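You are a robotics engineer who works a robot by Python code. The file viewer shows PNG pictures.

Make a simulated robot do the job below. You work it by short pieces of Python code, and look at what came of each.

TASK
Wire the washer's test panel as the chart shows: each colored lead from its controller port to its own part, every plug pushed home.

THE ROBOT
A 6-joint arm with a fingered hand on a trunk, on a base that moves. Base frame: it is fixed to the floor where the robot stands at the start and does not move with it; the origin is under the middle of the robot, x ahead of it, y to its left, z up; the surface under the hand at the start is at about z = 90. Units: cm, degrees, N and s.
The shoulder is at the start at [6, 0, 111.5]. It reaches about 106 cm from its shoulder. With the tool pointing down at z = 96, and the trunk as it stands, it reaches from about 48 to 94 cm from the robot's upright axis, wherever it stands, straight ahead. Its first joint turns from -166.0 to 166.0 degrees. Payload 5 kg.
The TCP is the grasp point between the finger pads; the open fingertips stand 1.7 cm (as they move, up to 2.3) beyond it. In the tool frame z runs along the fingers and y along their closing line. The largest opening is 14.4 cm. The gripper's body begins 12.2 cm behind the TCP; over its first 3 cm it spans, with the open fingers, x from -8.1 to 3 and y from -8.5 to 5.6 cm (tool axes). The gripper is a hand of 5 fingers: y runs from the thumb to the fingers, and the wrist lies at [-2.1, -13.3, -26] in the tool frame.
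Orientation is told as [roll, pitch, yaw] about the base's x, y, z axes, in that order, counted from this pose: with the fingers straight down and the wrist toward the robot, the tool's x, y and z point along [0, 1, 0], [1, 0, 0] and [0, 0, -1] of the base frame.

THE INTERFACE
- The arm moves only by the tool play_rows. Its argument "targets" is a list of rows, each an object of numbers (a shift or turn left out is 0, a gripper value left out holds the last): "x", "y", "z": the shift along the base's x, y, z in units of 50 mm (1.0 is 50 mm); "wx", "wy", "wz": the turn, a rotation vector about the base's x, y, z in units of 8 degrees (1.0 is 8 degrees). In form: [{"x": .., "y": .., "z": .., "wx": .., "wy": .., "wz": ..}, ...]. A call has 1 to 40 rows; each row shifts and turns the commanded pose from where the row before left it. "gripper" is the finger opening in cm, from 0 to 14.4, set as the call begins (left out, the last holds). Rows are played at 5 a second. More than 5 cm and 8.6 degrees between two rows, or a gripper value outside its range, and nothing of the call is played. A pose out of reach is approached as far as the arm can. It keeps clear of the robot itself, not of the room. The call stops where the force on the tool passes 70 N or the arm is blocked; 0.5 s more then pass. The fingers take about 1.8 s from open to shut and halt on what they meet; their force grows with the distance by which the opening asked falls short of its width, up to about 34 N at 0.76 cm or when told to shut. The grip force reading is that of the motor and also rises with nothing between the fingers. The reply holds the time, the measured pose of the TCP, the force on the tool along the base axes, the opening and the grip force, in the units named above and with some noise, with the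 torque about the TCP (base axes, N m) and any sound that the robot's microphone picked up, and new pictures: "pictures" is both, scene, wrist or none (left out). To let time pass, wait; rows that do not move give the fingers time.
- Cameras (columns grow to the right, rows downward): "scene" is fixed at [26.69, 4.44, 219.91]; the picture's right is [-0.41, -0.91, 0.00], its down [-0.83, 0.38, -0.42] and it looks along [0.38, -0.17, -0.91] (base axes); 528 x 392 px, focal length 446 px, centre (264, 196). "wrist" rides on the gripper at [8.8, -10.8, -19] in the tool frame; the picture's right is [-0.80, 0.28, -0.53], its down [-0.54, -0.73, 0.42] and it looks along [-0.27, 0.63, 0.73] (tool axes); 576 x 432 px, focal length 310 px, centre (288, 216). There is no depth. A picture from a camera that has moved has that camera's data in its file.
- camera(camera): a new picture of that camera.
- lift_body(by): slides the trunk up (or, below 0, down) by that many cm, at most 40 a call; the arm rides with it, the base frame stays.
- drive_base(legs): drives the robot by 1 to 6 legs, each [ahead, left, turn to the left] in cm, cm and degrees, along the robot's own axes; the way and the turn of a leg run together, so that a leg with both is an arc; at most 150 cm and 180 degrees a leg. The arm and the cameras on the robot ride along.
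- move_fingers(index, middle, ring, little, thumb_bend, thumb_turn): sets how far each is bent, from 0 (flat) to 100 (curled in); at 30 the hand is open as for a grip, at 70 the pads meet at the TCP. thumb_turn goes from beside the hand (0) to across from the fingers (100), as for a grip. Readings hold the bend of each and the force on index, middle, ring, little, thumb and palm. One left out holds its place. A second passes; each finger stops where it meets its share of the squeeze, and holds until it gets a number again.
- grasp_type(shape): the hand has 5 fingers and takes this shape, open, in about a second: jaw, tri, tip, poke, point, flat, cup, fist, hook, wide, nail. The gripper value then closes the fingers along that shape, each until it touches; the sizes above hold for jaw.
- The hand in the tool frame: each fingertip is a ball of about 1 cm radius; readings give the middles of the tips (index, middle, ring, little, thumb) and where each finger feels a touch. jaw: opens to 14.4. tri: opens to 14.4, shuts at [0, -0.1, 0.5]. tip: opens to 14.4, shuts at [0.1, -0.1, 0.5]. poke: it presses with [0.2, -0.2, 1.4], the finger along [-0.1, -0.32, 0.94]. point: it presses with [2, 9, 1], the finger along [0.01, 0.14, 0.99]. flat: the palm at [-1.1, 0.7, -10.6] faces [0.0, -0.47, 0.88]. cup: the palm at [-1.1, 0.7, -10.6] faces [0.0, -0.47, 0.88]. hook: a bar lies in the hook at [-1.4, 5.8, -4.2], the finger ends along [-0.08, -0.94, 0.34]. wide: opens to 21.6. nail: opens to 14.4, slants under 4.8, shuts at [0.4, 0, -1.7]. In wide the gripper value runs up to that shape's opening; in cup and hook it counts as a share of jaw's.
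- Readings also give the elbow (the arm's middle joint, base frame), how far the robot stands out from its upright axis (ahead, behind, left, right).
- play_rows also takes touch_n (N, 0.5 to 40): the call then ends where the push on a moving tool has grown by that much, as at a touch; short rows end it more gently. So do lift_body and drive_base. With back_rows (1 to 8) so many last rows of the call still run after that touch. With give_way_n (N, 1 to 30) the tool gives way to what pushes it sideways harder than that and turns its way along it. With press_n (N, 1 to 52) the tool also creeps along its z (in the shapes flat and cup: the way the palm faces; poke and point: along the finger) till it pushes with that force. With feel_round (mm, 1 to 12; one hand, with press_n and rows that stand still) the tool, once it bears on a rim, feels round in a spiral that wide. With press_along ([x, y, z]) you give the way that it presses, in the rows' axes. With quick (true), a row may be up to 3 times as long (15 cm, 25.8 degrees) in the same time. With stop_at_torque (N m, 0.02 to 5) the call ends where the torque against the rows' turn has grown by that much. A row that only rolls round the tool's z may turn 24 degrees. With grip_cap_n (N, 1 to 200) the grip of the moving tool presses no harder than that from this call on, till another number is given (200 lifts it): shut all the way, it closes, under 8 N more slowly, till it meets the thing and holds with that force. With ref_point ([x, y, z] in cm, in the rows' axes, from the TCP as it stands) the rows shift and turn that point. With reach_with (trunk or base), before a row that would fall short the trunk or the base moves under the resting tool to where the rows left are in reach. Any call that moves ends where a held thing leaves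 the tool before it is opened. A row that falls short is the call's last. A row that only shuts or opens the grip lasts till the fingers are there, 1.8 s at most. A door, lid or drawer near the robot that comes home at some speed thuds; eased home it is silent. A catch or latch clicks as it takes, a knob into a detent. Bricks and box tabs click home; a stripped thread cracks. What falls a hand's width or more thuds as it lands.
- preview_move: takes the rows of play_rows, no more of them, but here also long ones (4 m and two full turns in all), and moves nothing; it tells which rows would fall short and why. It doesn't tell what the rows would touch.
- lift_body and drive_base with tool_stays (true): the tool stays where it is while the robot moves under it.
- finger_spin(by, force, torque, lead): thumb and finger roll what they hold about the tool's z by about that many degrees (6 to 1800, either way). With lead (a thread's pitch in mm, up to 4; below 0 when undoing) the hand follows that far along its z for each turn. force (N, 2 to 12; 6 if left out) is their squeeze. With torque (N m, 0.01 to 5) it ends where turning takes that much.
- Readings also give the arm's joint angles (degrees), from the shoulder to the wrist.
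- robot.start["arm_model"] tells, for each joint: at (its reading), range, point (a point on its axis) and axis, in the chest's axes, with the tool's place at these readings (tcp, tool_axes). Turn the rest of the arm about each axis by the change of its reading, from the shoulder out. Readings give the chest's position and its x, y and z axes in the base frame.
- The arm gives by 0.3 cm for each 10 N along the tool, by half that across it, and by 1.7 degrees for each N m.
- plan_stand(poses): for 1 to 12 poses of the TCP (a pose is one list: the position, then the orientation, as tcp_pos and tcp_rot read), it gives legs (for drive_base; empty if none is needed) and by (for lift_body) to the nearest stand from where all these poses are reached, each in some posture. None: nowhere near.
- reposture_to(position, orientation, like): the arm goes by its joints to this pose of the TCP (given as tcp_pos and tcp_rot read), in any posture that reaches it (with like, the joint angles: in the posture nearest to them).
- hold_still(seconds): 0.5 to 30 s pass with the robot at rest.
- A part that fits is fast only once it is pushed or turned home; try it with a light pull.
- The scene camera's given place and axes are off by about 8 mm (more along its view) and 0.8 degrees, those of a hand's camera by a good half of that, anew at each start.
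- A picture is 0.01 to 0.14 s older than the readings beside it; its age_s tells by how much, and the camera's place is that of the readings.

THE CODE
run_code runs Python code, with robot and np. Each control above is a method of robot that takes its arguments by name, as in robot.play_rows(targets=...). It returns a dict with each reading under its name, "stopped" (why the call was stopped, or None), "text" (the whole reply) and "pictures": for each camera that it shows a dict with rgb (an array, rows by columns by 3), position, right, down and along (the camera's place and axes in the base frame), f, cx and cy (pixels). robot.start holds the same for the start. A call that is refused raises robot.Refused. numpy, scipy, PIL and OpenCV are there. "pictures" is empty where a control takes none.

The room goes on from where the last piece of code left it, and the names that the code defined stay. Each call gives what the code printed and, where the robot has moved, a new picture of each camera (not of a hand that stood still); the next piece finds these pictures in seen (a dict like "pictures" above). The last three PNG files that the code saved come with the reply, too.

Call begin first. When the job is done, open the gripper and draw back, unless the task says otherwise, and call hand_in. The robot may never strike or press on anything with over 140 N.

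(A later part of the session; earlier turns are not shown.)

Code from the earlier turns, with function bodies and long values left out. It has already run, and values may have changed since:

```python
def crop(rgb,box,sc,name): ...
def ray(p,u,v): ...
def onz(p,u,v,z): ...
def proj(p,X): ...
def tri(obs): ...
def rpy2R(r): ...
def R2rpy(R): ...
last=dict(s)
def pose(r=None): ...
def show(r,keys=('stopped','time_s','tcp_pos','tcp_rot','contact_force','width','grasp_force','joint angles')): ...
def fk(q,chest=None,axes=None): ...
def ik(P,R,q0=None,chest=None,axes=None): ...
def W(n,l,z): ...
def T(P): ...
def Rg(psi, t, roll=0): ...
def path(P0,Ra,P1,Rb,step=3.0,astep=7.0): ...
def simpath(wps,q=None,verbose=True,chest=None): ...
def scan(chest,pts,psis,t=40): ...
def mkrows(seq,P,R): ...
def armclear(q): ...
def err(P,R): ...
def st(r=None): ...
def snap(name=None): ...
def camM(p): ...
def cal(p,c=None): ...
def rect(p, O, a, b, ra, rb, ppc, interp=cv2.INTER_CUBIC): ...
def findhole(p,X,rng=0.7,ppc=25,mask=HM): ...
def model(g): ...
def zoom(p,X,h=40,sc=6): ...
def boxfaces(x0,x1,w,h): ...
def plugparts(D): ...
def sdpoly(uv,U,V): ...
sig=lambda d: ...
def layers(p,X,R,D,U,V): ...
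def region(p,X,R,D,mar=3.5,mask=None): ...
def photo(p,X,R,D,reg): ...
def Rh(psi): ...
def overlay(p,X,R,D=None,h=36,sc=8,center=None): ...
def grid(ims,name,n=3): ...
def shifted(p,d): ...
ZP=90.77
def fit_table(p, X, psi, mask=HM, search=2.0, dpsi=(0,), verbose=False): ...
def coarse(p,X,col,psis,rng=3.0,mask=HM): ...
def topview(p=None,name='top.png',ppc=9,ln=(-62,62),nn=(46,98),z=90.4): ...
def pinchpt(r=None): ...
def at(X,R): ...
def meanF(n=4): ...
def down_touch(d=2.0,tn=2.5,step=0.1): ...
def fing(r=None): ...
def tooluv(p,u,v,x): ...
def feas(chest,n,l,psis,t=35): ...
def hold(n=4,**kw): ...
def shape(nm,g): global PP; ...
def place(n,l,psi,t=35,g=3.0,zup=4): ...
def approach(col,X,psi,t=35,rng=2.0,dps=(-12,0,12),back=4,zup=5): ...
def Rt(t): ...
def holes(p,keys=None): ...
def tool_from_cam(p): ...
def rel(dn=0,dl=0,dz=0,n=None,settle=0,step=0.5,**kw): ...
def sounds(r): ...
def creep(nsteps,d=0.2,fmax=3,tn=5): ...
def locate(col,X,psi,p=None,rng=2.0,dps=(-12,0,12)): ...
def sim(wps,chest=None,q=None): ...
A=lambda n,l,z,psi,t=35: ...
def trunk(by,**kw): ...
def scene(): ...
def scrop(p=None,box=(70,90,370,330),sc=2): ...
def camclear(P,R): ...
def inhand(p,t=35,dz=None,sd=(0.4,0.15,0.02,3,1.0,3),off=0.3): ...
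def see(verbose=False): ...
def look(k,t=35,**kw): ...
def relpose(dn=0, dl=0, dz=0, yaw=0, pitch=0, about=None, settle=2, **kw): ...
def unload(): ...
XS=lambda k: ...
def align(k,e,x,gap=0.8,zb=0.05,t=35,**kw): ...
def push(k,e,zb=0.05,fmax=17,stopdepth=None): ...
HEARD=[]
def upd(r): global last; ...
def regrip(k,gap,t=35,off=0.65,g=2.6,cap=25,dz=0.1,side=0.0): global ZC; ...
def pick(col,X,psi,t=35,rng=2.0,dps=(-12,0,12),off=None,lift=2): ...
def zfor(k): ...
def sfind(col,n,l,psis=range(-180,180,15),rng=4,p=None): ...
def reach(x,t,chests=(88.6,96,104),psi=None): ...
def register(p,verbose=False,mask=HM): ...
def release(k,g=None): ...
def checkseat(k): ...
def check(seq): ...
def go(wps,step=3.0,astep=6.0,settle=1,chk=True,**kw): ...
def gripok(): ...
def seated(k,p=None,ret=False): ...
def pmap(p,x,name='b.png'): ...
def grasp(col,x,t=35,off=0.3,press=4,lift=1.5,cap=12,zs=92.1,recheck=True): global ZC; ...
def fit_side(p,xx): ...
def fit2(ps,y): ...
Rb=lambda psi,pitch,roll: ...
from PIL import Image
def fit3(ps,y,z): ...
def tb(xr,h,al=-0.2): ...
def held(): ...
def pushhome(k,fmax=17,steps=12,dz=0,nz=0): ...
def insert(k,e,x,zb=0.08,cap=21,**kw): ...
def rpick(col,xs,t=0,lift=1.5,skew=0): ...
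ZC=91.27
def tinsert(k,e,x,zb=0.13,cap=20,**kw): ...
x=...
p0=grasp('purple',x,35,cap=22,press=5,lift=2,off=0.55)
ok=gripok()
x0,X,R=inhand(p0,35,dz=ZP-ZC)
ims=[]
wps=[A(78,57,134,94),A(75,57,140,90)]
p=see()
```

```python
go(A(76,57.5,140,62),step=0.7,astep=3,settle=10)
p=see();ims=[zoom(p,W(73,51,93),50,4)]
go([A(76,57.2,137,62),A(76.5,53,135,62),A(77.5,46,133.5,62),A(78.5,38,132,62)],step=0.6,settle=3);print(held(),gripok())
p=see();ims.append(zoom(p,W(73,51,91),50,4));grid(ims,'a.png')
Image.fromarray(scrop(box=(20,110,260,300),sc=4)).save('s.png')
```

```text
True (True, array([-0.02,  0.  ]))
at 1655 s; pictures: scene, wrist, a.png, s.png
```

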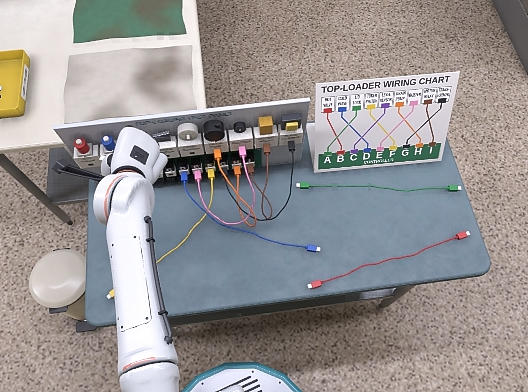

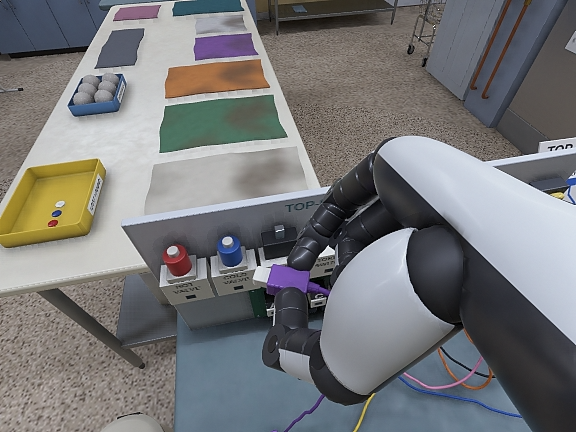

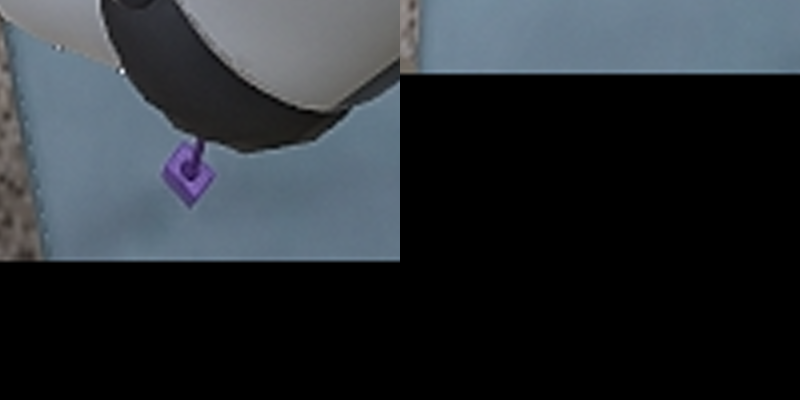

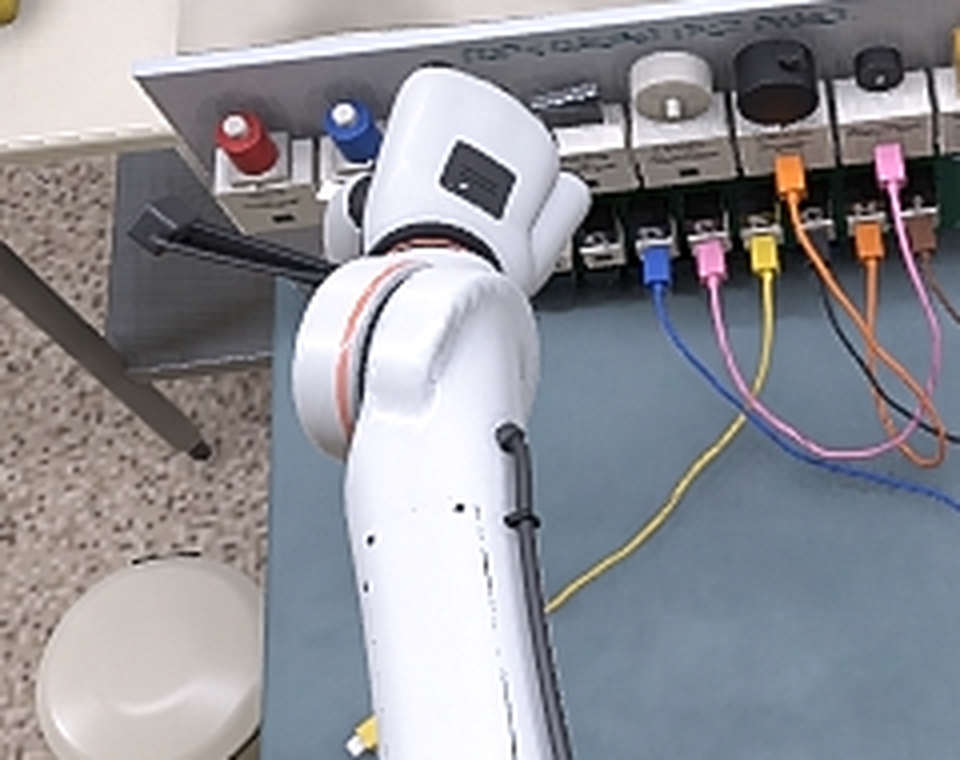

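```python
go(A(79,35,130,62),step=0.7)
trunk(-9,touch_n=6)
wps=[A(79,30,120.5,30),A(79,25,120.3,0)]
sim(wps);go(wps,step=1.0,astep=4)
trunk(-10,touch_n=6);print(held(),gripok(),last['chest position'])
ZC=91.11
go(A(84.5,22.6,zfor(5),0),step=1.0,settle=2)
p,x,e,im=look(5,off=0.55);fing();Image.fromarray(im).save('a.png')
```

```text
[ 79.   30.  120.5] q [  3.  -2. 103. -53.  51.  93.] err 0.0 m5 36 jump 9
[ 79.   25.  120.3] q [ -1.   7.  93. -73.  81. 111.] err 0.0 m5 54 jump 4
True (True, array([-0.08,  0.05])) [16.15, 18.07, 97.67]
reg 3 [0.09 0.14 0.02]
inhand [ 0.62  0.11 -0.39  0.8  -2.74  1.94] | nose-sock [-3.78  0.18  0.04] | axis [2.26 2.75] | cam-read [ 0.02 -0.07 -0.12] | ff 8.5 8.6
w 1.22 gf 9.7 ff [8.5, 0.1, 0.1, 0.1, 8.6, 0.0] tips [0.43, 1.51, -1.57] [0.46, -1.91, -1.76] touch [[0.42, 0.76, -1.62], None, None, None, [0.44, -1.04, -1.78]] None
at 1677 s; pictures: scene, wrist, a.png
```

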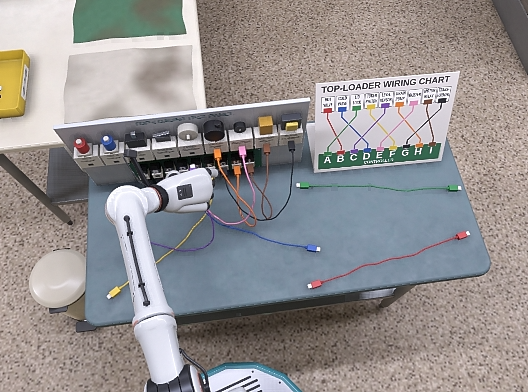

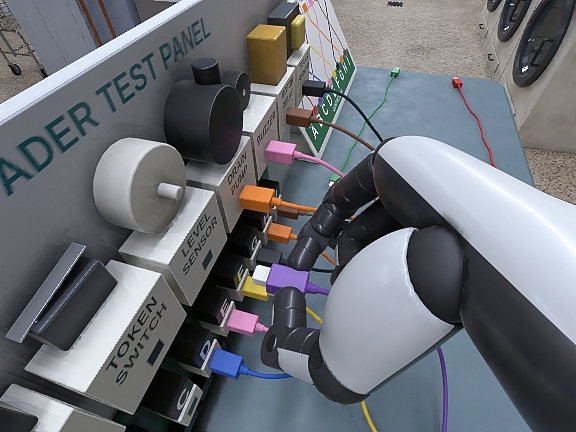

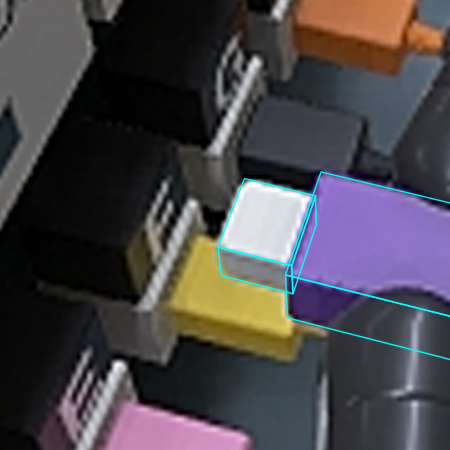

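```python
out=insert(5,e,x,zb=0.03,cap=22,off=0.6);print(out)
```

```text
reg 2 [-0.13  0.03 -0.04]
inhand [ 0.66  0.1  -0.41  0.46 -1.71  1.21] | nose-sock [-0.7  -0.09  0.04] | axis [-0.07  1.79] | cam-read [ 0.07 -0.02  0.02] | ff 8.4 8.5
-0.1:-0.3/0.1/-0.2 | 0.1:-0.1/-0.2/-0.1 | 0.3:0.4/-0.2/-0.1 | 0.5:2.1/-0.3/-0.3 | 0.7:4.6/-1.4/-0.9
-> partial snap False [ 88.96  22.38 109.89]
w 1.19 gf 22.5 ff [19.4, 0.0, 0.1, 0.0, 18.3, 0.1] tips [0.43, 1.43, -1.59] [0.2, -1.92, -1.85] touch [[0.11, 0.74, -1.24], None, None, None, [0.13, -0.99, -1.28]] None
   [heard: snap at 1688.9]
0.2:4.7/-0.8/0.4 z0.37 | 0.4:7.8/-0.5/0.1 z0.44 | 0.6:9.6/-1.3/0.0 z0.52 | 0.8:9.9/-0.3/0.2 z0.46 | 1.0:9.0/-0.6/0.6 z0.38 | 1.2:13.0/-0.4/0.3 z0.41 | 1.4:17.3/1.0/-0.5 z0.57
-> home snap True [-1.77 -0.1   0.57]
w 1.21 gf 21.5 ff [20.3, 0.1, 0.0, 0.0, 21.7, 0.1] tips [0.43, 1.43, -1.59] [0.22, -1.74, -1.85] touch [[0.09, 0.86, -1.18], None, None, None, [0.0, -1.01, -1.26]] None
unloaded [-1.29  0.87  1.68] [ 89.67  22.6  109.87]
socket 5 gap 0.04
home
at 1700 s; pictures: scene, wrist, a.png
```

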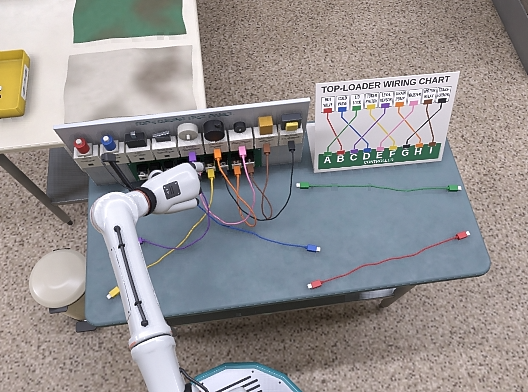

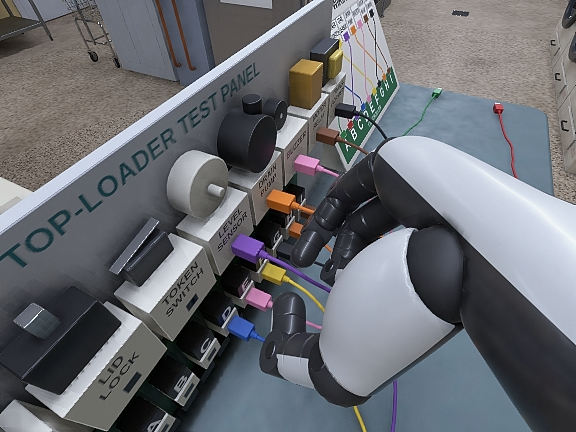

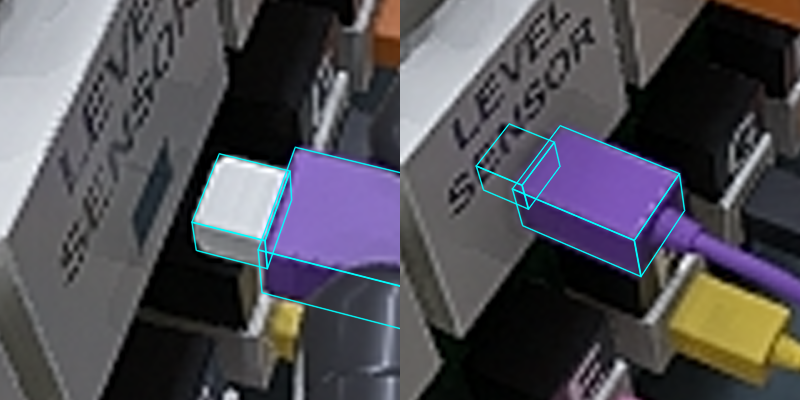

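```python
go([A(76,33,114,25),A(71,36,103,70,30)])
shape('tip',3.0)
go(A(71.5,37,97.5,80,30),settle=2)
p=see();Image.fromarray(p['rgb']).resize((1152,864),Image.LANCZOS).save('w.png')
```

```text
at 1709 s; pictures: scene, wrist, w.png
```

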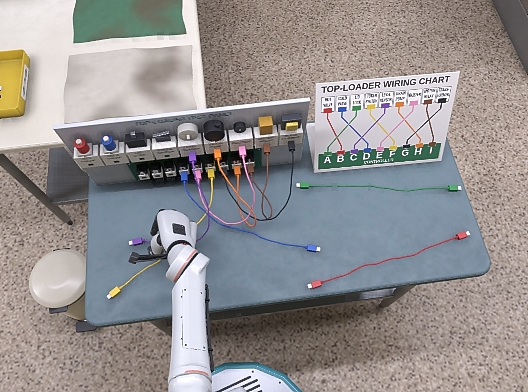

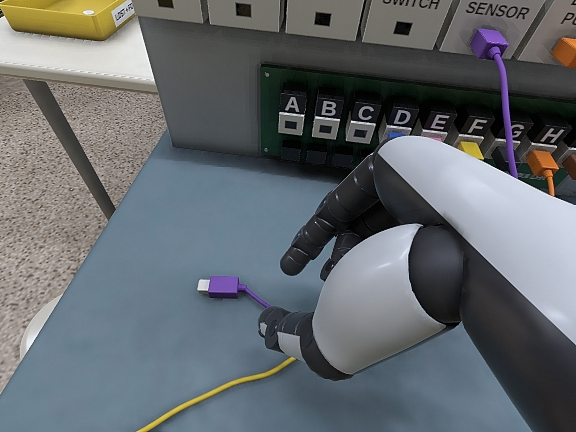

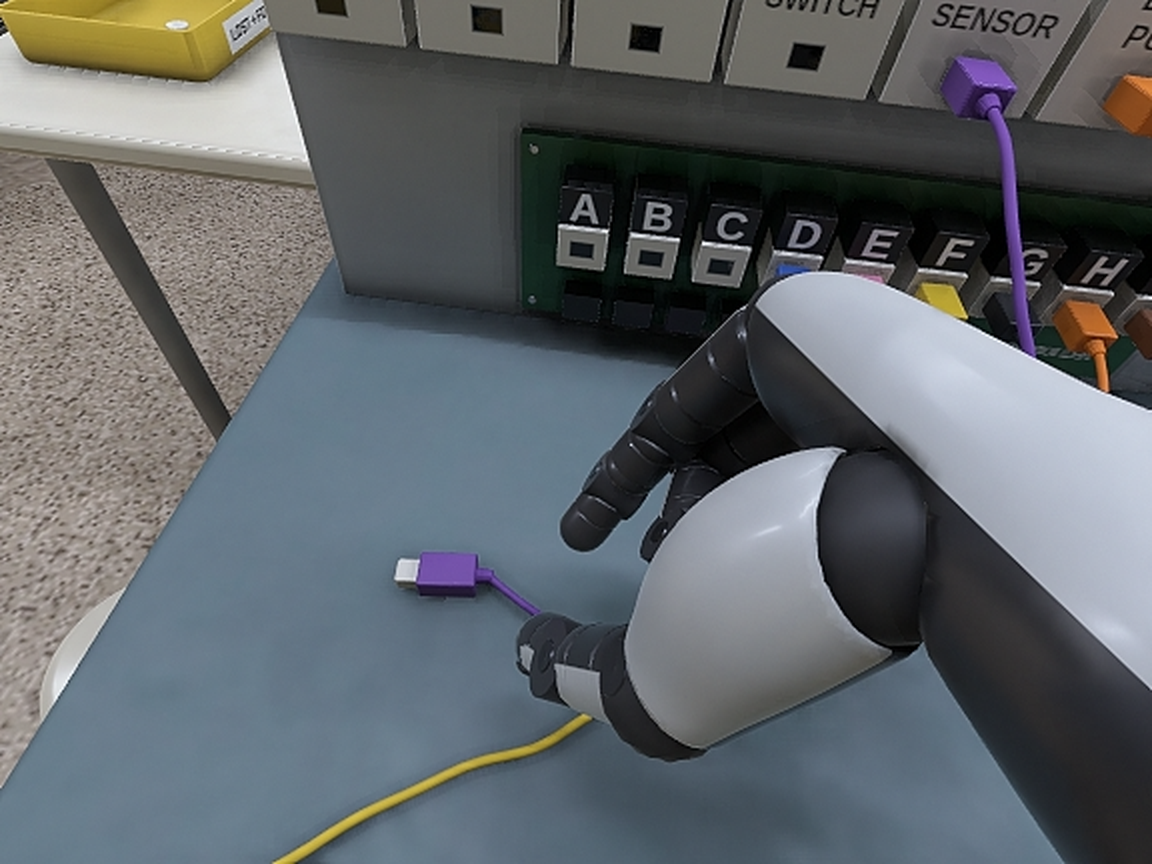

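```python
def both(p,col,X,psi,rng=2.5,dps=(-12,0,12)):
    b=coarse(p,X,col,[psi+d for d in dps],rng);ims=[];res={}
    for roll,z in ((0,90.77),(90,91.0)):
        v,rm,(X_,R_)=fit3([p],[*T(b[1])[:2],b[2],roll],z);print('roll',roll,v,round(rm,2));ims.append(overlay(p,X_,R_,h=40,sc=5));res[roll]=(v,rm)
    grid(ims,'a.png');return res
X=onz(p,224,285,91.2);print(T(X))
res=both(p,'purple',W(*T(X)[:2],ZP),95)
```

```text
[74.4  42.84 91.2 ]
roll 0 [74.35 42.85 96.37] 0.54
roll 90 [73.96 42.72 95.53] 0.8
at 1709 s; pictures: a.png
```

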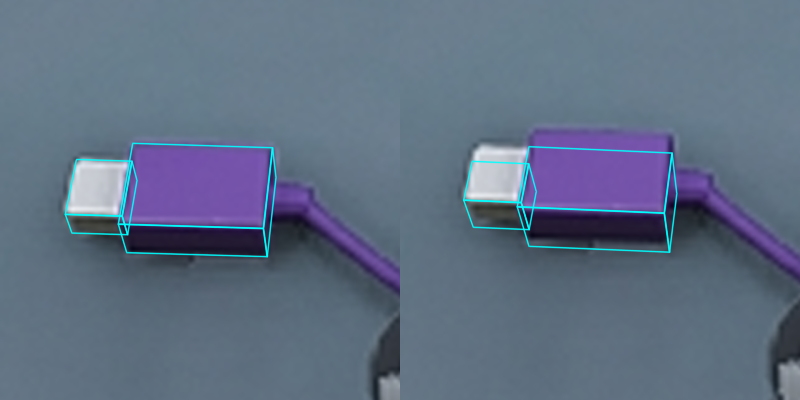

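```python
x,im=pick('purple',W(74.35,42.85,ZP),96)
print(gripok())
p=see(True);x0,X,R=inhand(p,dz=-0.57,off=0.5);print(x0)
ims=[im,overlay(p,X,R,h=40,sc=5)]
if ZC<91.42 and abs(x0[5])<5.5 and held():
    ZC=91.27
    wps=[A(75,42,95,80),A(76,39,97.5,45),A(79,33,zfor('C'),10),A(82,30.6,zfor('C'),0)]
    sim(wps)
    go(wps,step=1.5,astep=4);print(held(),gripok())
    go(A(85,30.6,zfor('C'),0),step=1.0,settle=2)
    p,x,e,im=look('C',off=0.5);fing();ims.append(im[25:425,25:425])
grid(ims,'a.png')
```

```text
purple at [74.36 42.84 96.57] rms 0.53 score 434
recheck [-0.07  0.  ] 0.6 0.63 472
touch z 91.38 closed z 91.24 w 1.53
w 1.31 gf 5.5 ff [4.4, 0.0, 0.0, 0.0, 4.4, 0.0] tips [0.07, 1.63, 0.6] [0.0, -1.93, 0.39] touch [[0.16, 0.76, 0.57], None, None, None, [-0.17, -0.99, 0.54]] None
on table [ 0.44  0.05 -0.47  0.69 -0.33  0.04]
(True, array([-0.03,  0.15]))
reg 1 [-0.   -0.02  0.  ]
[ 0.37  0.04 -0.56 -0.95 -0.32  2.35]
[75. 42. 95.] q [ 11.   2. 118.  47.  24. -23.] err 0.0 m5 24 jump 8
[76.  39.  97.5] q [ -2.  -3. 120. -58.  30. 107.] err 0.0 m5 14 jump 22
[79.   33.   99.06] q [ -8.   7. 106. -74.  68. 125.] err 0.0 m5 34 jump 4
[82.   30.6  99.06] q [ -7.  15.  96. -75.  77. 125.] err 0.0 m5 71 jump 3
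True (True, array([-0.04,  0.28]))
reg 5 [ 0.   -0.04  0.09]
inhand [ 0.38  0.02 -0.58 -0.38 -0.58  2.15] | nose-sock [-3.66  0.17  0.04] | axis [2.16 0.54] | cam-read [-0.04 -0.05  0.03] | ff 10.0 9.7
w 1.51 gf 12.2 ff [10.0, 0.0, 0.0, 0.0, 9.7, 0.0] tips [0.11, 1.44, 0.59] [0.08, -1.79, 0.32] touch [[0.1, 0.79, 0.62], None, None, None, [0.04, -1.02, 0.46]] None
at 1731 s; pictures: scene, wrist, a.png
```

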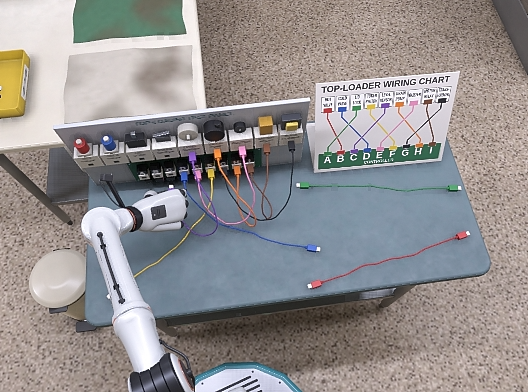

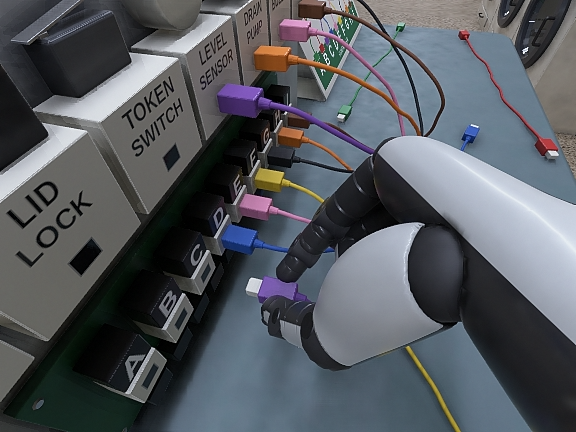

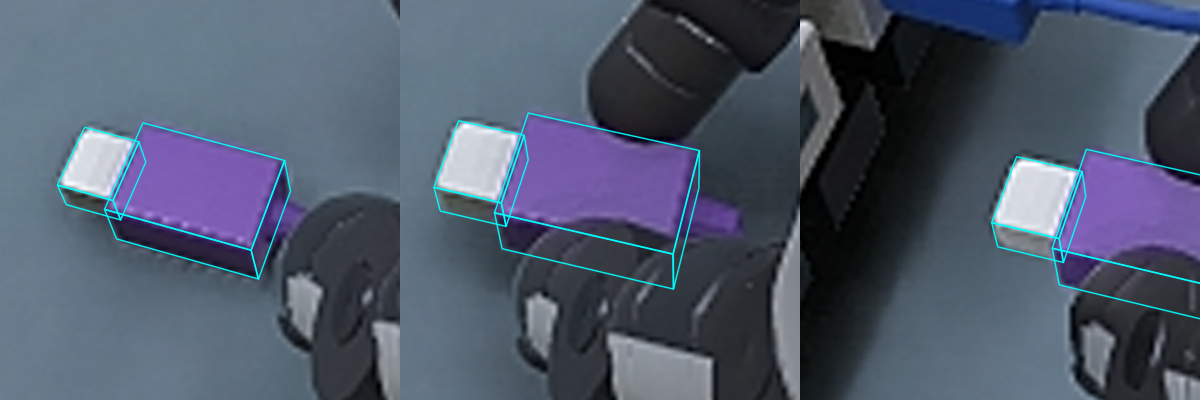

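```python
def gripavg(n=6):
    D=[]
    for i in range(n):
        hold(1);tc=last.get('touch');tp=last['fingertips']
        if not(tc and tc[0] and tc[4]): return None
        Rp=Rt(35);D.append([np.array(tc[0])@Rp,np.array(tc[4])@Rp,np.array(tp[0])@Rp,np.array(tp[4])@Rp])
    D=np.mean(D,0);print('touch idx',D[0],'thumb',D[1],'tips',D[2],D[3]);return D
D=gripavg()
p,x,e,im=look('C',off=0.4)
```

```text
touch idx [ 0.42 -0.78 -0.44] thumb [ 0.32  1.01 -0.4 ] tips [ 0.43 -1.44 -0.42] [ 0.25  1.79 -0.22]
reg 5 [-0.   -0.04  0.08]
inhand [ 0.38  0.02 -0.58 -0.41 -0.69  2.16] | nose-sock [-3.66  0.17  0.04] | axis [2.17 0.65] | cam-read [-0.04 -0.05  0.03] | ff 9.9 9.8
at 1733 s; pictures: scene, wrist
```

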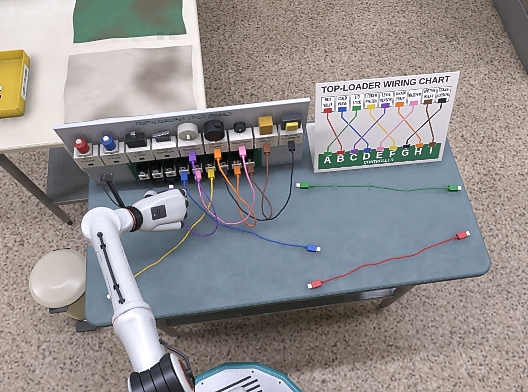

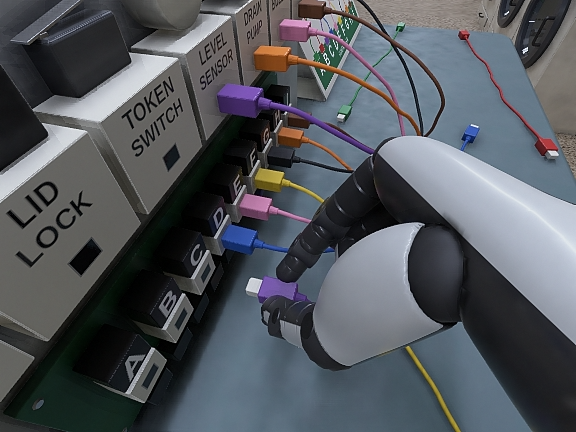

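```python
out=tinsert('C',e,x,zb=0.13,off=0.4);print(out)
```

```text
reg 5 [-0.07  0.13  0.06]
inhand [ 0.39  0.03 -0.58 -1.18 -0.87  1.62] | nose-sock [-0.78  0.01  0.22] | axis [-0.3   0.94] | cam-read [ 0.04  0.07 -0.02] | ff 10.0 9.9
-0.1:-0.3/-0.0/-0.1 | 0.1:-0.2/0.3/-0.1 | 0.3:1.1/-0.3/0.1 | 0.5:4.1/0.6/1.2 | 0.7:7.1/-0.1/1.4
-> partial snap False [89.05 30.63 99.19]
w 1.38 gf 11.9 ff [10.4, 0.0, 0.0, 0.0, 10.7, 0.0] tips [0.09, 1.59, 0.64] [-0.09, -1.78, 0.37] touch [[0.09, 0.77, 0.64], None, None, None, [-0.1, -1.02, 0.44]] None
reg 3 [-0.06  0.22 -0.01]
inhand [ 0.37  0.01 -0.57 -1.9  -1.66  4.64] | nose-sock [0.5  0.15 0.27] | axis [2.62 1.69] | cam-read [0.09 0.02 0.05] | ff 10.5 10.7
   [heard: snap at 1745.8]
0.2:6.6/0.2/1.3 z0.65 | 0.4:9.8/0.3/1.8 z0.78 | 0.6:14.1/0.7/1.9 z0.75 | 0.8:16.0/1.4/2.0 z0.98 | 1.0:12.1/1.7/2.1 z0.71 | 1.2:15.2/2.1/2.4 z0.71
-> home snap True [-1.65  0.04  0.71]
w 1.35 gf 20.1 ff [17.8, 0.1, 0.0, 0.0, 20.8, 0.0] tips [0.02, 1.56, 0.62] [-0.07, -1.72, 0.43] touch [[0.06, 0.92, 0.54], None, None, None, [-0.04, -0.85, 0.47]] None
unloaded [-1.87  2.39  0.1 ] [89.8  30.67 99.25]
socket C gap -0.04
home
at 1756 s; pictures: scene, wrist, a.png
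```

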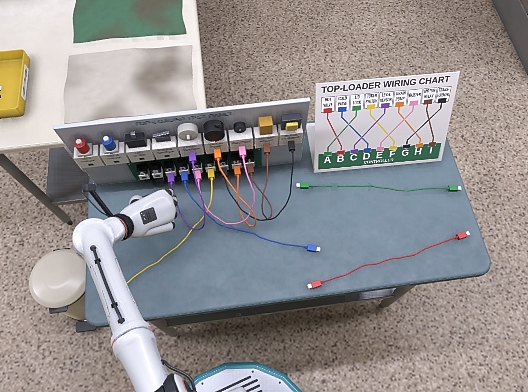

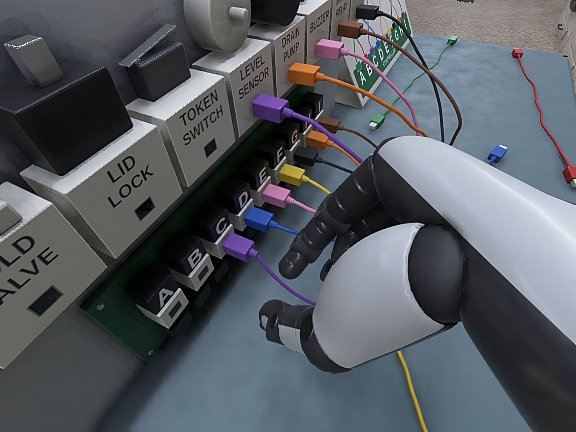

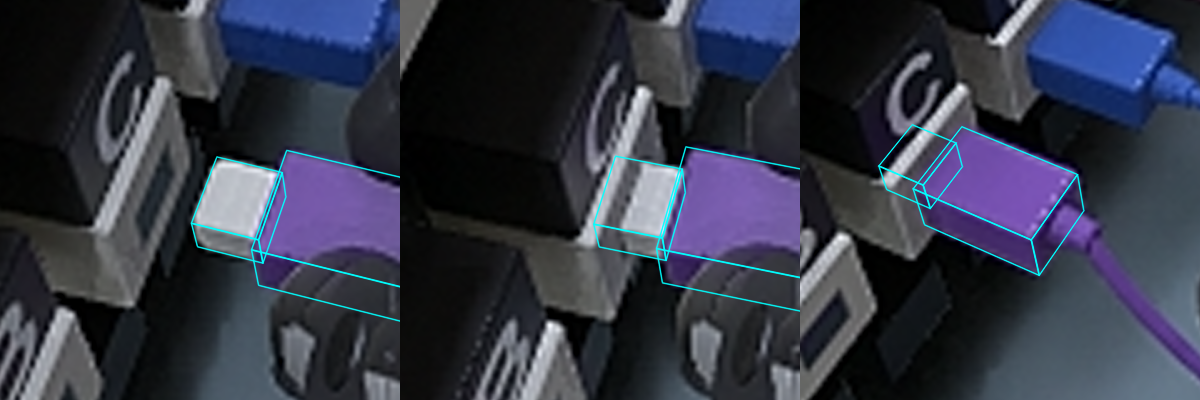

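```python
go([A(74,42,106,40),A(66,46,101,95,35)])
shape('nail',2.9)
xy_=sfind('yellow',60,50,psis=range(100,141,10),rng=3)
x,im=approach('yellow',W(60,50,ZP),120,35)
p0=grasp('yellow',x,35,cap=22,press=5,lift=2,off=0.55)
ok=gripok();print(ok);x0,X,R=inhand(p0,35,dz=ZP-ZC);print('on table',x0)
p=see(True);x1,X,R=inhand(p,dz=-0.42,off=0.55);print(x1)
grid([im,overlay(p,X,R,h=40,sc=5)],'a.png')
```

```text
yellow scene [ 59.93  49.32 124.46] rms 0.7 score 293
yellow at [ 59.89  49.3  124.59] rms 0.63 score 369
recheck [ 0.05 -0.13] 0.0 0.65 272
touch z 91.15 closed z 91.06 w 1.24
w 1.23 gf 10.0 ff [8.8, 0.0, 0.0, 0.0, 8.9, 0.1] tips [0.39, 1.61, -1.64] [0.37, -1.81, -1.81] touch [[0.43, 0.77, -1.61], None, None, None, [0.42, -1.04, -1.83]] None
(True, array([ 0.03, -0.02]))
on table [ 0.63  0.07 -0.27  1.85  0.43  2.23]
reg none
[ 0.69  0.01 -0.41  1.5   0.63  1.91]
at 1777 s; pictures: scene, wrist, a.png
```

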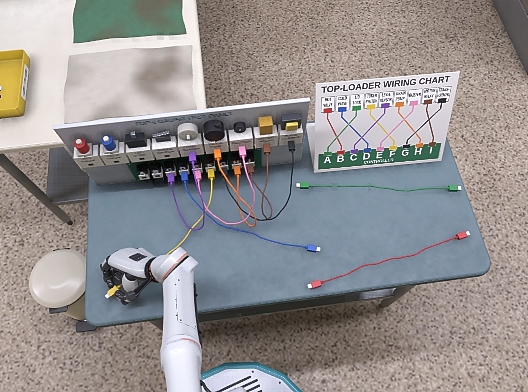

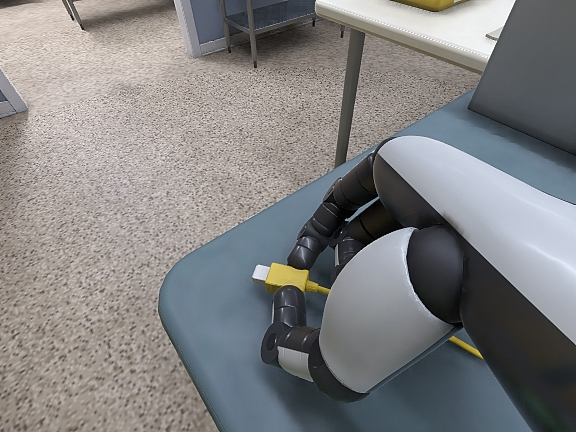

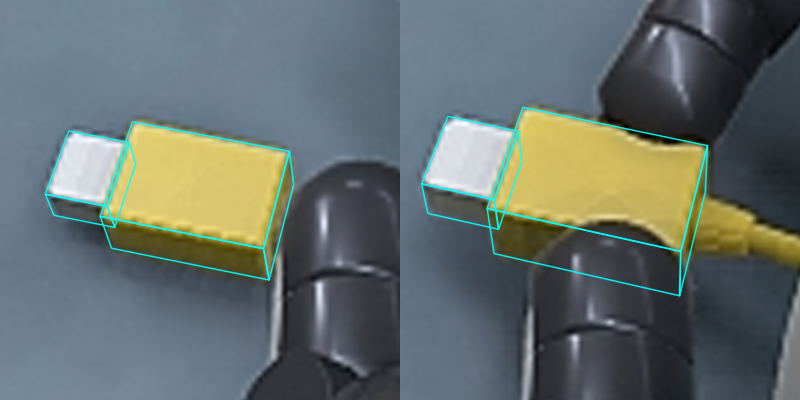

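```python
ZC=91.11
wps=[A(64,47,97,105),A(70,44,103,75),A(74,38,108,35),A(78,31,zfor(4)+0.3,0)]
sim(wps)
go(wps,step=1.5,astep=4);print(held(),gripok())
go(A(84.5,29.6,zfor(4),0),step=1.0,settle=2)
p,x,e,im=look(4,off=0.65);fing();Image.fromarray(im).save('a.png')
```

```text
[64. 47. 97.] q [ 10.  -3. 124.  50.  44. -52.] err 0.0 m5 44 jump 5
[ 70.  44. 103.] q [  3.  -9. 121.  15.  24.  17.] err 0.0 m5 24 jump 13
[ 74.  38. 108.] q [ -7.  -6. 111. -59.  51. 102.] err 0.0 m5 23 jump 13
[ 78.   31.  110.2] q [ -8.   9.  91. -76.  87. 113.] err 0.0 m5 55 jump 4
True (True, array([-0.08,  0.12]))
reg 3 [-0.05  0.05  0.  ]
inhand [ 0.78  0.06 -0.41  1.59 -1.46  0.24] | nose-sock [-3.73  0.14  0.05] | axis [0.29 1.8 ] | cam-read [-0.04 -0.05 -0.08] | ff 8.3 8.2
w 1.27 gf 10.0 ff [8.3, 0.1, 0.1, 0.0, 8.2, 0.0] tips [0.43, 1.51, -1.55] [0.54, -1.89, -1.77] touch [[0.38, 0.81, -1.7], None, None, None, [0.44, -1.05, -1.64]] None
at 1787 s; pictures: scene, wrist, a.png
```

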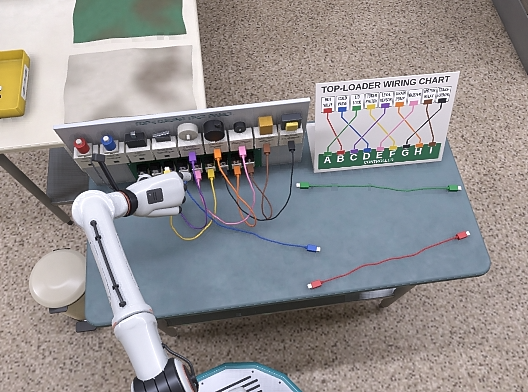

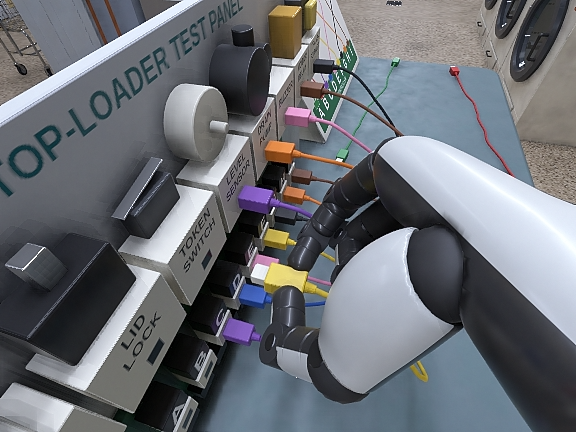

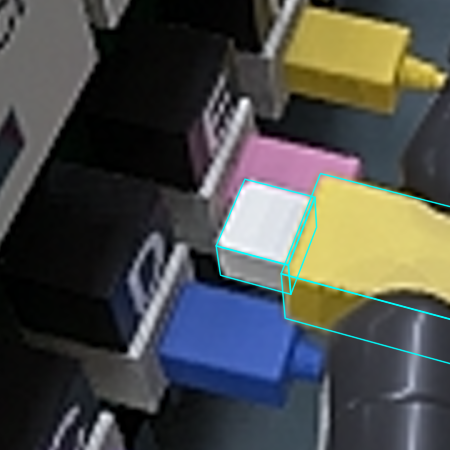

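```python
out=insert(4,e,x,zb=0.05,cap=22,off=0.75);print(out)
```

```text
reg 3 [-0.05  0.09  0.04]
inhand [ 0.79  0.05 -0.4   0.9  -1.87  0.58] | nose-sock [-0.74 -0.02  0.12] | axis [0.19 2.1 ] | cam-read [0.04 0.05 0.  ] | ff 8.2 8.2
-0.1:-0.2/0.2/-0.1 | 0.1:-0.3/0.2/-0.2 | 0.3:0.6/0.2/-0.3 | 0.5:2.8/-0.6/0.3 | 0.7:4.7/-0.5/-0.8
-> partial snap False [ 88.69  29.52 109.81]
w 1.3 gf 21.9 ff [18.3, 0.0, 0.1, 0.0, 18.7, 0.1] tips [0.43, 1.51, -1.55] [0.46, -1.85, -1.82] touch [[0.23, 0.78, -1.3], None, None, None, [0.25, -0.96, -1.28]] None
   [heard: snap at 1799.1]
0.2:5.8/-0.4/-0.1 z0.29 | 0.4:8.3/-0.3/0.0 z0.34 | 0.6:9.3/-1.1/-0.3 z0.43 | 0.8:9.8/-0.6/0.6 z0.28 | 1.0:11.1/-0.4/1.2 z0.38 | 1.2:14.3/0.5/1.0 z0.40
-> home snap True [-1.91 -0.12  0.4 ]
w 1.33 gf 22.4 ff [19.2, 0.0, 0.1, 0.0, 20.4, 0.0] tips [0.55, 1.48, -1.68] [0.43, -1.87, -1.99] touch [[0.39, 0.71, -1.48], None, None, None, [0.3, -1.01, -1.61]] None
unloaded [ 0.87  2.88 -0.11] [ 89.23  29.66 109.81]
socket 4 gap 0.08
home
at 1810 s; pictures: scene, wrist, a.png
```

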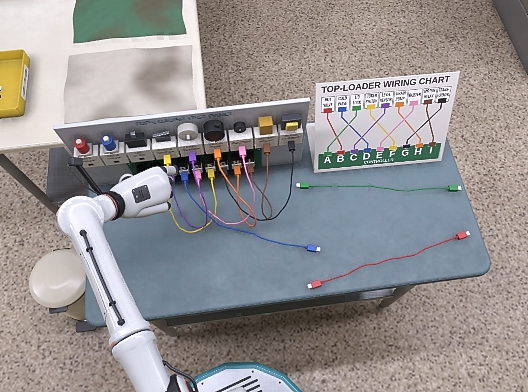

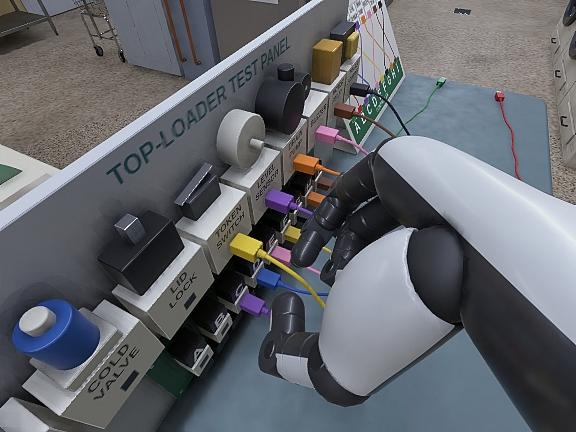

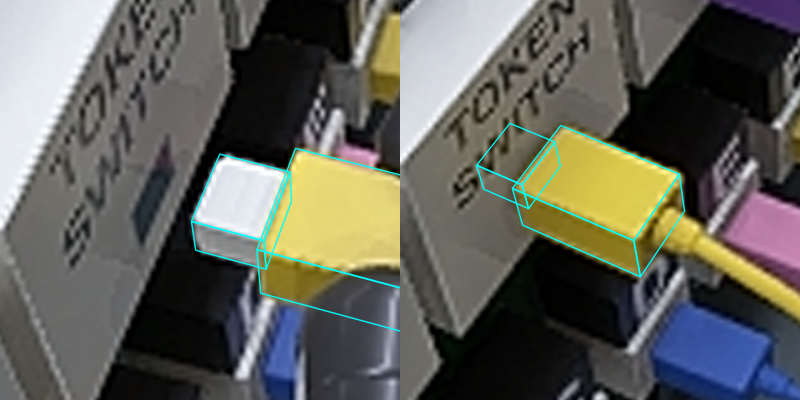

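```python
wps=[A(74,36,116,20),A(68,22,110,80,30),A(60,0,102,100,35)]
sim(wps+[A(55.3,-11.7,95.8,102),A(54.5,-7.8,91.3,102),A(55,10,93,92),A(57,28,94,88),A(64,40,95.5,70),A(73,42,97.5,35),A(79,37,99,8),A(85,34.6,99,0)])
go(wps)
shape('tip',3.0)
Image.fromarray(scrop(box=(100,120,400,320),sc=4)).save('s.png')
x,im=pick('red',W(54.5,-7.8,ZP),102)
print(gripok())
p=see(True);x0,X,R=inhand(p,dz=-0.57,off=0.5);print(x0)
grid([im,overlay(p,X,R,h=40,sc=5)],'a.png')
```

```text
[ 74.  36. 116.] q [-11.  -4.  97. -68.  77. 100.] err 0.0 m5 77 jump 4
[ 68.  22. 110.] q [ 36. -10. 110.  25.  59. -34.] err 0.0 m5 41 jump 12
[ 60.   0. 102.] q [ 67.  16.  94.  18. 100. -92.] err 0.0 m5 62 jump 6
[ 55.3 -11.7  95.8] q [  77.   31.   81.   10.  110. -106.] err 0.0 m5 101 jump 2
[54.5 -7.8 91.3] q [  76.   28.   92.   15.  100. -107.] err 0.0 m5 100 jump 3
[55. 10. 93.] q [ 65.   1. 126.  34.  78. -91.] err 0.0 m5 78 jump 4
[57. 28. 94.] q [ 38. -17. 142.  51.  53. -66.] err 0.0 m5 53 jump 3
[64.  40.  95.5] q [  5. -16. 139.  26.  11.  15.] err 0.0 m5 11 jump 23
[73.  42.  97.5] q [-13.  -0. 120. -73.  46. 127.] err 0.0 m5 10 jump 34
[79. 37. 99.] q [-12.  14. 101. -75.  73. 128.] err 0.0 m5 49 jump 4
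[85.  34.6 99. ] q [ -9.  25.  86. -76.  80. 125.] err 0.0 m5 74 jump 4
red at [ 54.56  -7.97 101.39] rms 0.69 score 325
recheck [-0.07 -0.07] 0.6 0.69 386
touch z 91.32 closed z 91.28 w 1.36
w 1.47 gf 5.3 ff [5.2, 0.1, 0.0, 0.0, 5.0, 0.0] tips [0.06, 1.5, 0.61] [0.01, -1.97, 0.41] touch [[0.15, 0.67, 0.62], None, None, None, [0.0, -1.0, 0.48]] None
on table [ 0.41  0.11 -0.51  1.88 -0.15  0.66]
(True, array([0.01, 0.07]))
reg none
[ 0.35  0.08 -0.56 -0.76 -0.21  3.68]
at 1835 s; pictures: scene, wrist, s.png, a.png
```

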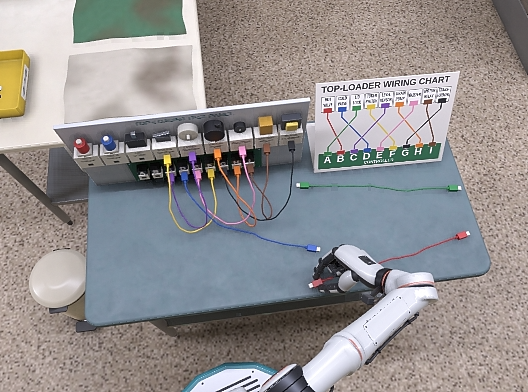

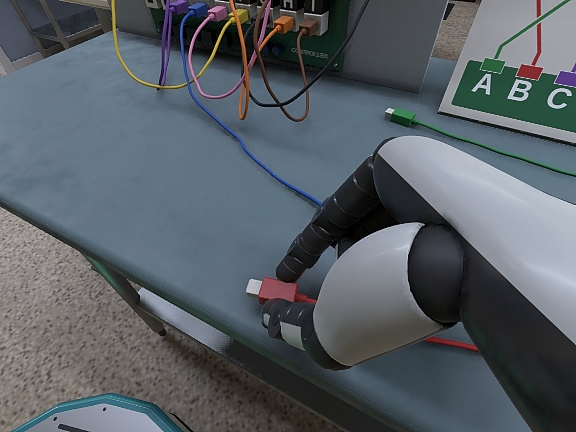

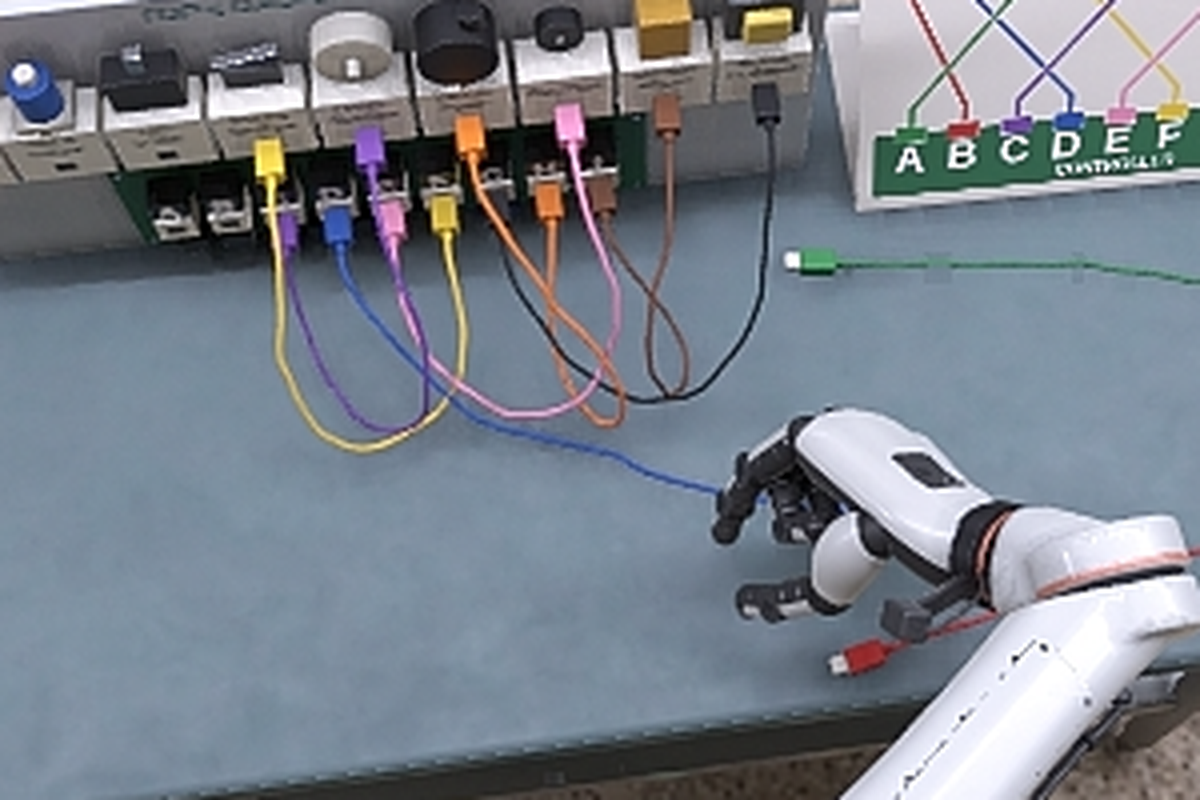

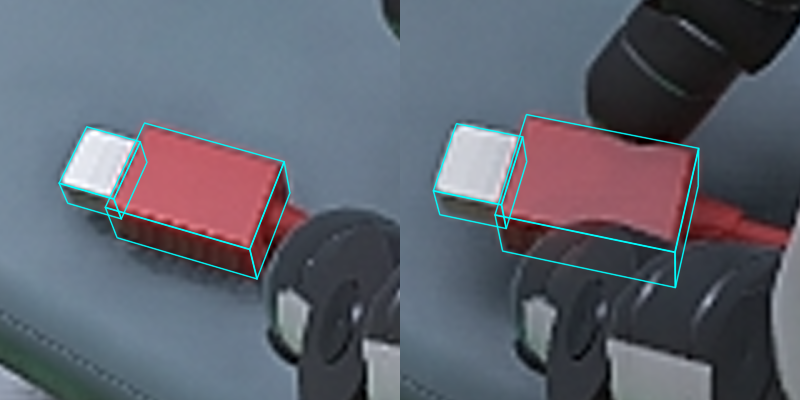

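```python
base=[A(56,0,93,95),A(57,15,93.5,90),A(58,32,94,90),A(59,46,94.5,90),A(61,54,95,88)]
for tail in ([A(70,53,100,70),A(76,46,101,30),A(81,39,99.1,5)],[A(68,54,103,75),A(75,48,104,35),A(81,39,99.1,5)],[A(72,54,99,80),A(78,48,101,40),A(81,39,99.1,5)]):
    sim(base+tail);print()
```

```text
[56. -0. 93.] q [ 72.  15. 106.  24.  91. -96.] err 0.0 m5 91 jump 4
[57.  15.  93.5] q [ 59.  -4. 128.  37.  73. -82.] err 0.0 m5 73 jump 3
[58. 32. 94.] q [ 33. -18. 140.  49.  51. -60.] err 0.0 m5 51 jump 3
[59.  46.  94.5] q [  5. -18. 139.  51.  27. -31.] err 0.0 m5 27 jump 4
[61. 54. 95.] q [ -8. -11. 132.  35.  15.   0.] err 0.0 m5 15 jump 8
[ 70.  53. 100.] q [-11.  -5. 119. -29.  22.  72.] err 0.0 m5 15 jump 15
[ 76.  46. 101.] q [-17.   4. 107. -70.  60. 119.] err 0.0 m5 25 jump 11
[81.  39.  99.1] q [-14.  17.  93. -76.  80. 125.] err 0.0 m5 63 jump 3

[56. -0. 93.] q [ 72.  15. 106.  24.  91. -96.] err 0.0 m5 91 jump 4
[57.  15.  93.5] q [ 59.  -4. 128.  37.  73. -82.] err 0.0 m5 73 jump 3
[58. 32. 94.] q [ 33. -18. 140.  49.  51. -60.] err 0.0 m5 51 jump 3
[59.  46.  94.5] q [  5. -18. 139.  51.  27. -31.] err 0.0 m5 27 jump 4
[61. 54. 95.] q [ -8. -11. 132.  35.  15.   0.] err 0.0 m5 15 jump 8
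[ 68.  54. 103.] q [-11.  -8. 117. -16.  25.  55.] err 0.0 m5 16 jump 13
[ 75.  48. 104.] q [-18.   2. 106. -67.  59. 112.] err 0.0 m5 27 jump 10
[81.  39.  99.1] q [-14.  17.  93. -76.  80. 125.] err 0.0 m5 61 jump 3

[56. -0. 93.] q [ 72.  15. 106.  24.  91. -96.] err 0.0 m5 91 jump 4
[57.  15.  93.5] q [ 59.  -4. 128.  37.  73. -82.] err 0.0 m5 73 jump 3
[58. 32. 94.] q [ 33. -18. 140.  49.  51. -60.] err 0.0 m5 51 jump 3
[59.  46.  94.5] q [  5. -18. 139.  51.  27. -31.] err 0.0 m5 27 jump 4
[61. 54. 95.] q [ -8. -11. 132.  35.  15.   0.] err 0.0 m5 15 jump 8
[72. 54. 99.] q [ -6.   0. 114.   9.  19.  28.] err 0.0 m5 16 jump 5
[ 78.  48. 101.] q [-14.   5. 106. -64.  48. 112.] err 0.0 m5 19 jump 14
[81.  39.  99.1] q [-14.  17.  93. -76.  80. 125.] err 0.0 m5 52 jump 4
at 1835 s; pictures: none, as the robot has not moved
```

```python
ZC=91.28
go([A(54.8,0,93,95),A(55.5,15,93.3,90),A(57,32,94,90)],step=1.5,astep=4);print(held(),gripok())
ims=[scrop(box=(80,120,400,330),sc=2)]
go([A(58.5,46,94.5,90),A(60.5,54,95,88),A(70,53,100,70),A(76,46,100.5,30),A(81,39,zfor('B'),5)],step=1.5,astep=4);print(held(),gripok())
ims.append(scrop(box=(80,120,400,330),sc=2));grid(ims,'s.png')
go([A(84,36.5,zfor('B'),0),A(85,34.6,zfor('B'),0)],step=0.8,settle=2,touch_n=5)
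p,x,e,im=look('B',off=0.4);fing();st();Image.fromarray(im).save('a.png')
```

```text
True (True, array([0.02, 0.01]))
Traceback (most recent call last):
  File "code157", line 4, in <module>
    go([A(58.5,46,94.5,90),A(60.5,54,95,88),A(70,53,100,70),A(76,46,100.5,30),A(81,39,zfor('B'),5)],step=1.5,astep=4);print(held(),gripok())
    ~~^^^^^^^^^^^^^^^^^^^^^^^^^^^^^^^^^^^^^^^^^^^^^^^^^^^^^^^^^^^^^^^^^^^^^^^^^^^^^^^^^^^^^^^^^^^^^^^^^^^^^^^^^^^^^^^
  File "code81", line 22, in go
    raise RuntimeError('STOPPED '+r['stopped'])
RuntimeError: STOPPED stopped in row 13: the held thing left the tool; the commanded pose is now the measured one
at 1844 s; pictures: scene, wrist
```

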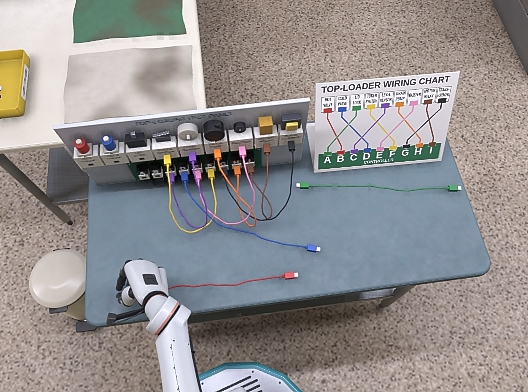

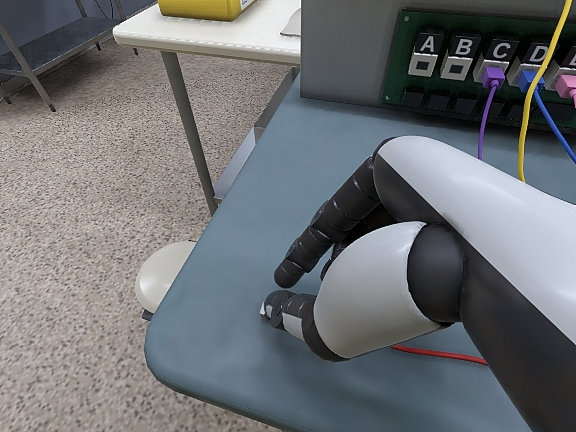

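```python
print(T(pinchpt()),HEARD[-3:]);fing()
go(A(60,43,98,90),gripper=3.0,step=1.5)
go(A(58.5,38,97,90),settle=2,step=1.5)
p=see();Image.fromarray(p['rgb']).resize((1152,864),Image.LANCZOS).save('w.png')
```

```text
[58.64 46.93 94.6 ] [(1688.9, 'heard: snap'), (1745.8, 'heard: snap'), (1799.1, 'heard: snap')]
w 0.26 gf 0.0 ff [0.0, 0.0, 0.0, 0.0, 0.1, 0.1] tips [0.22, 1.12, 0.61] [0.01, -1.29, 0.41] touch None stopped in row 13: the held thing left the tool; the commanded pose is now the measured one
at 1847 s; pictures: scene, wrist, w.png
```

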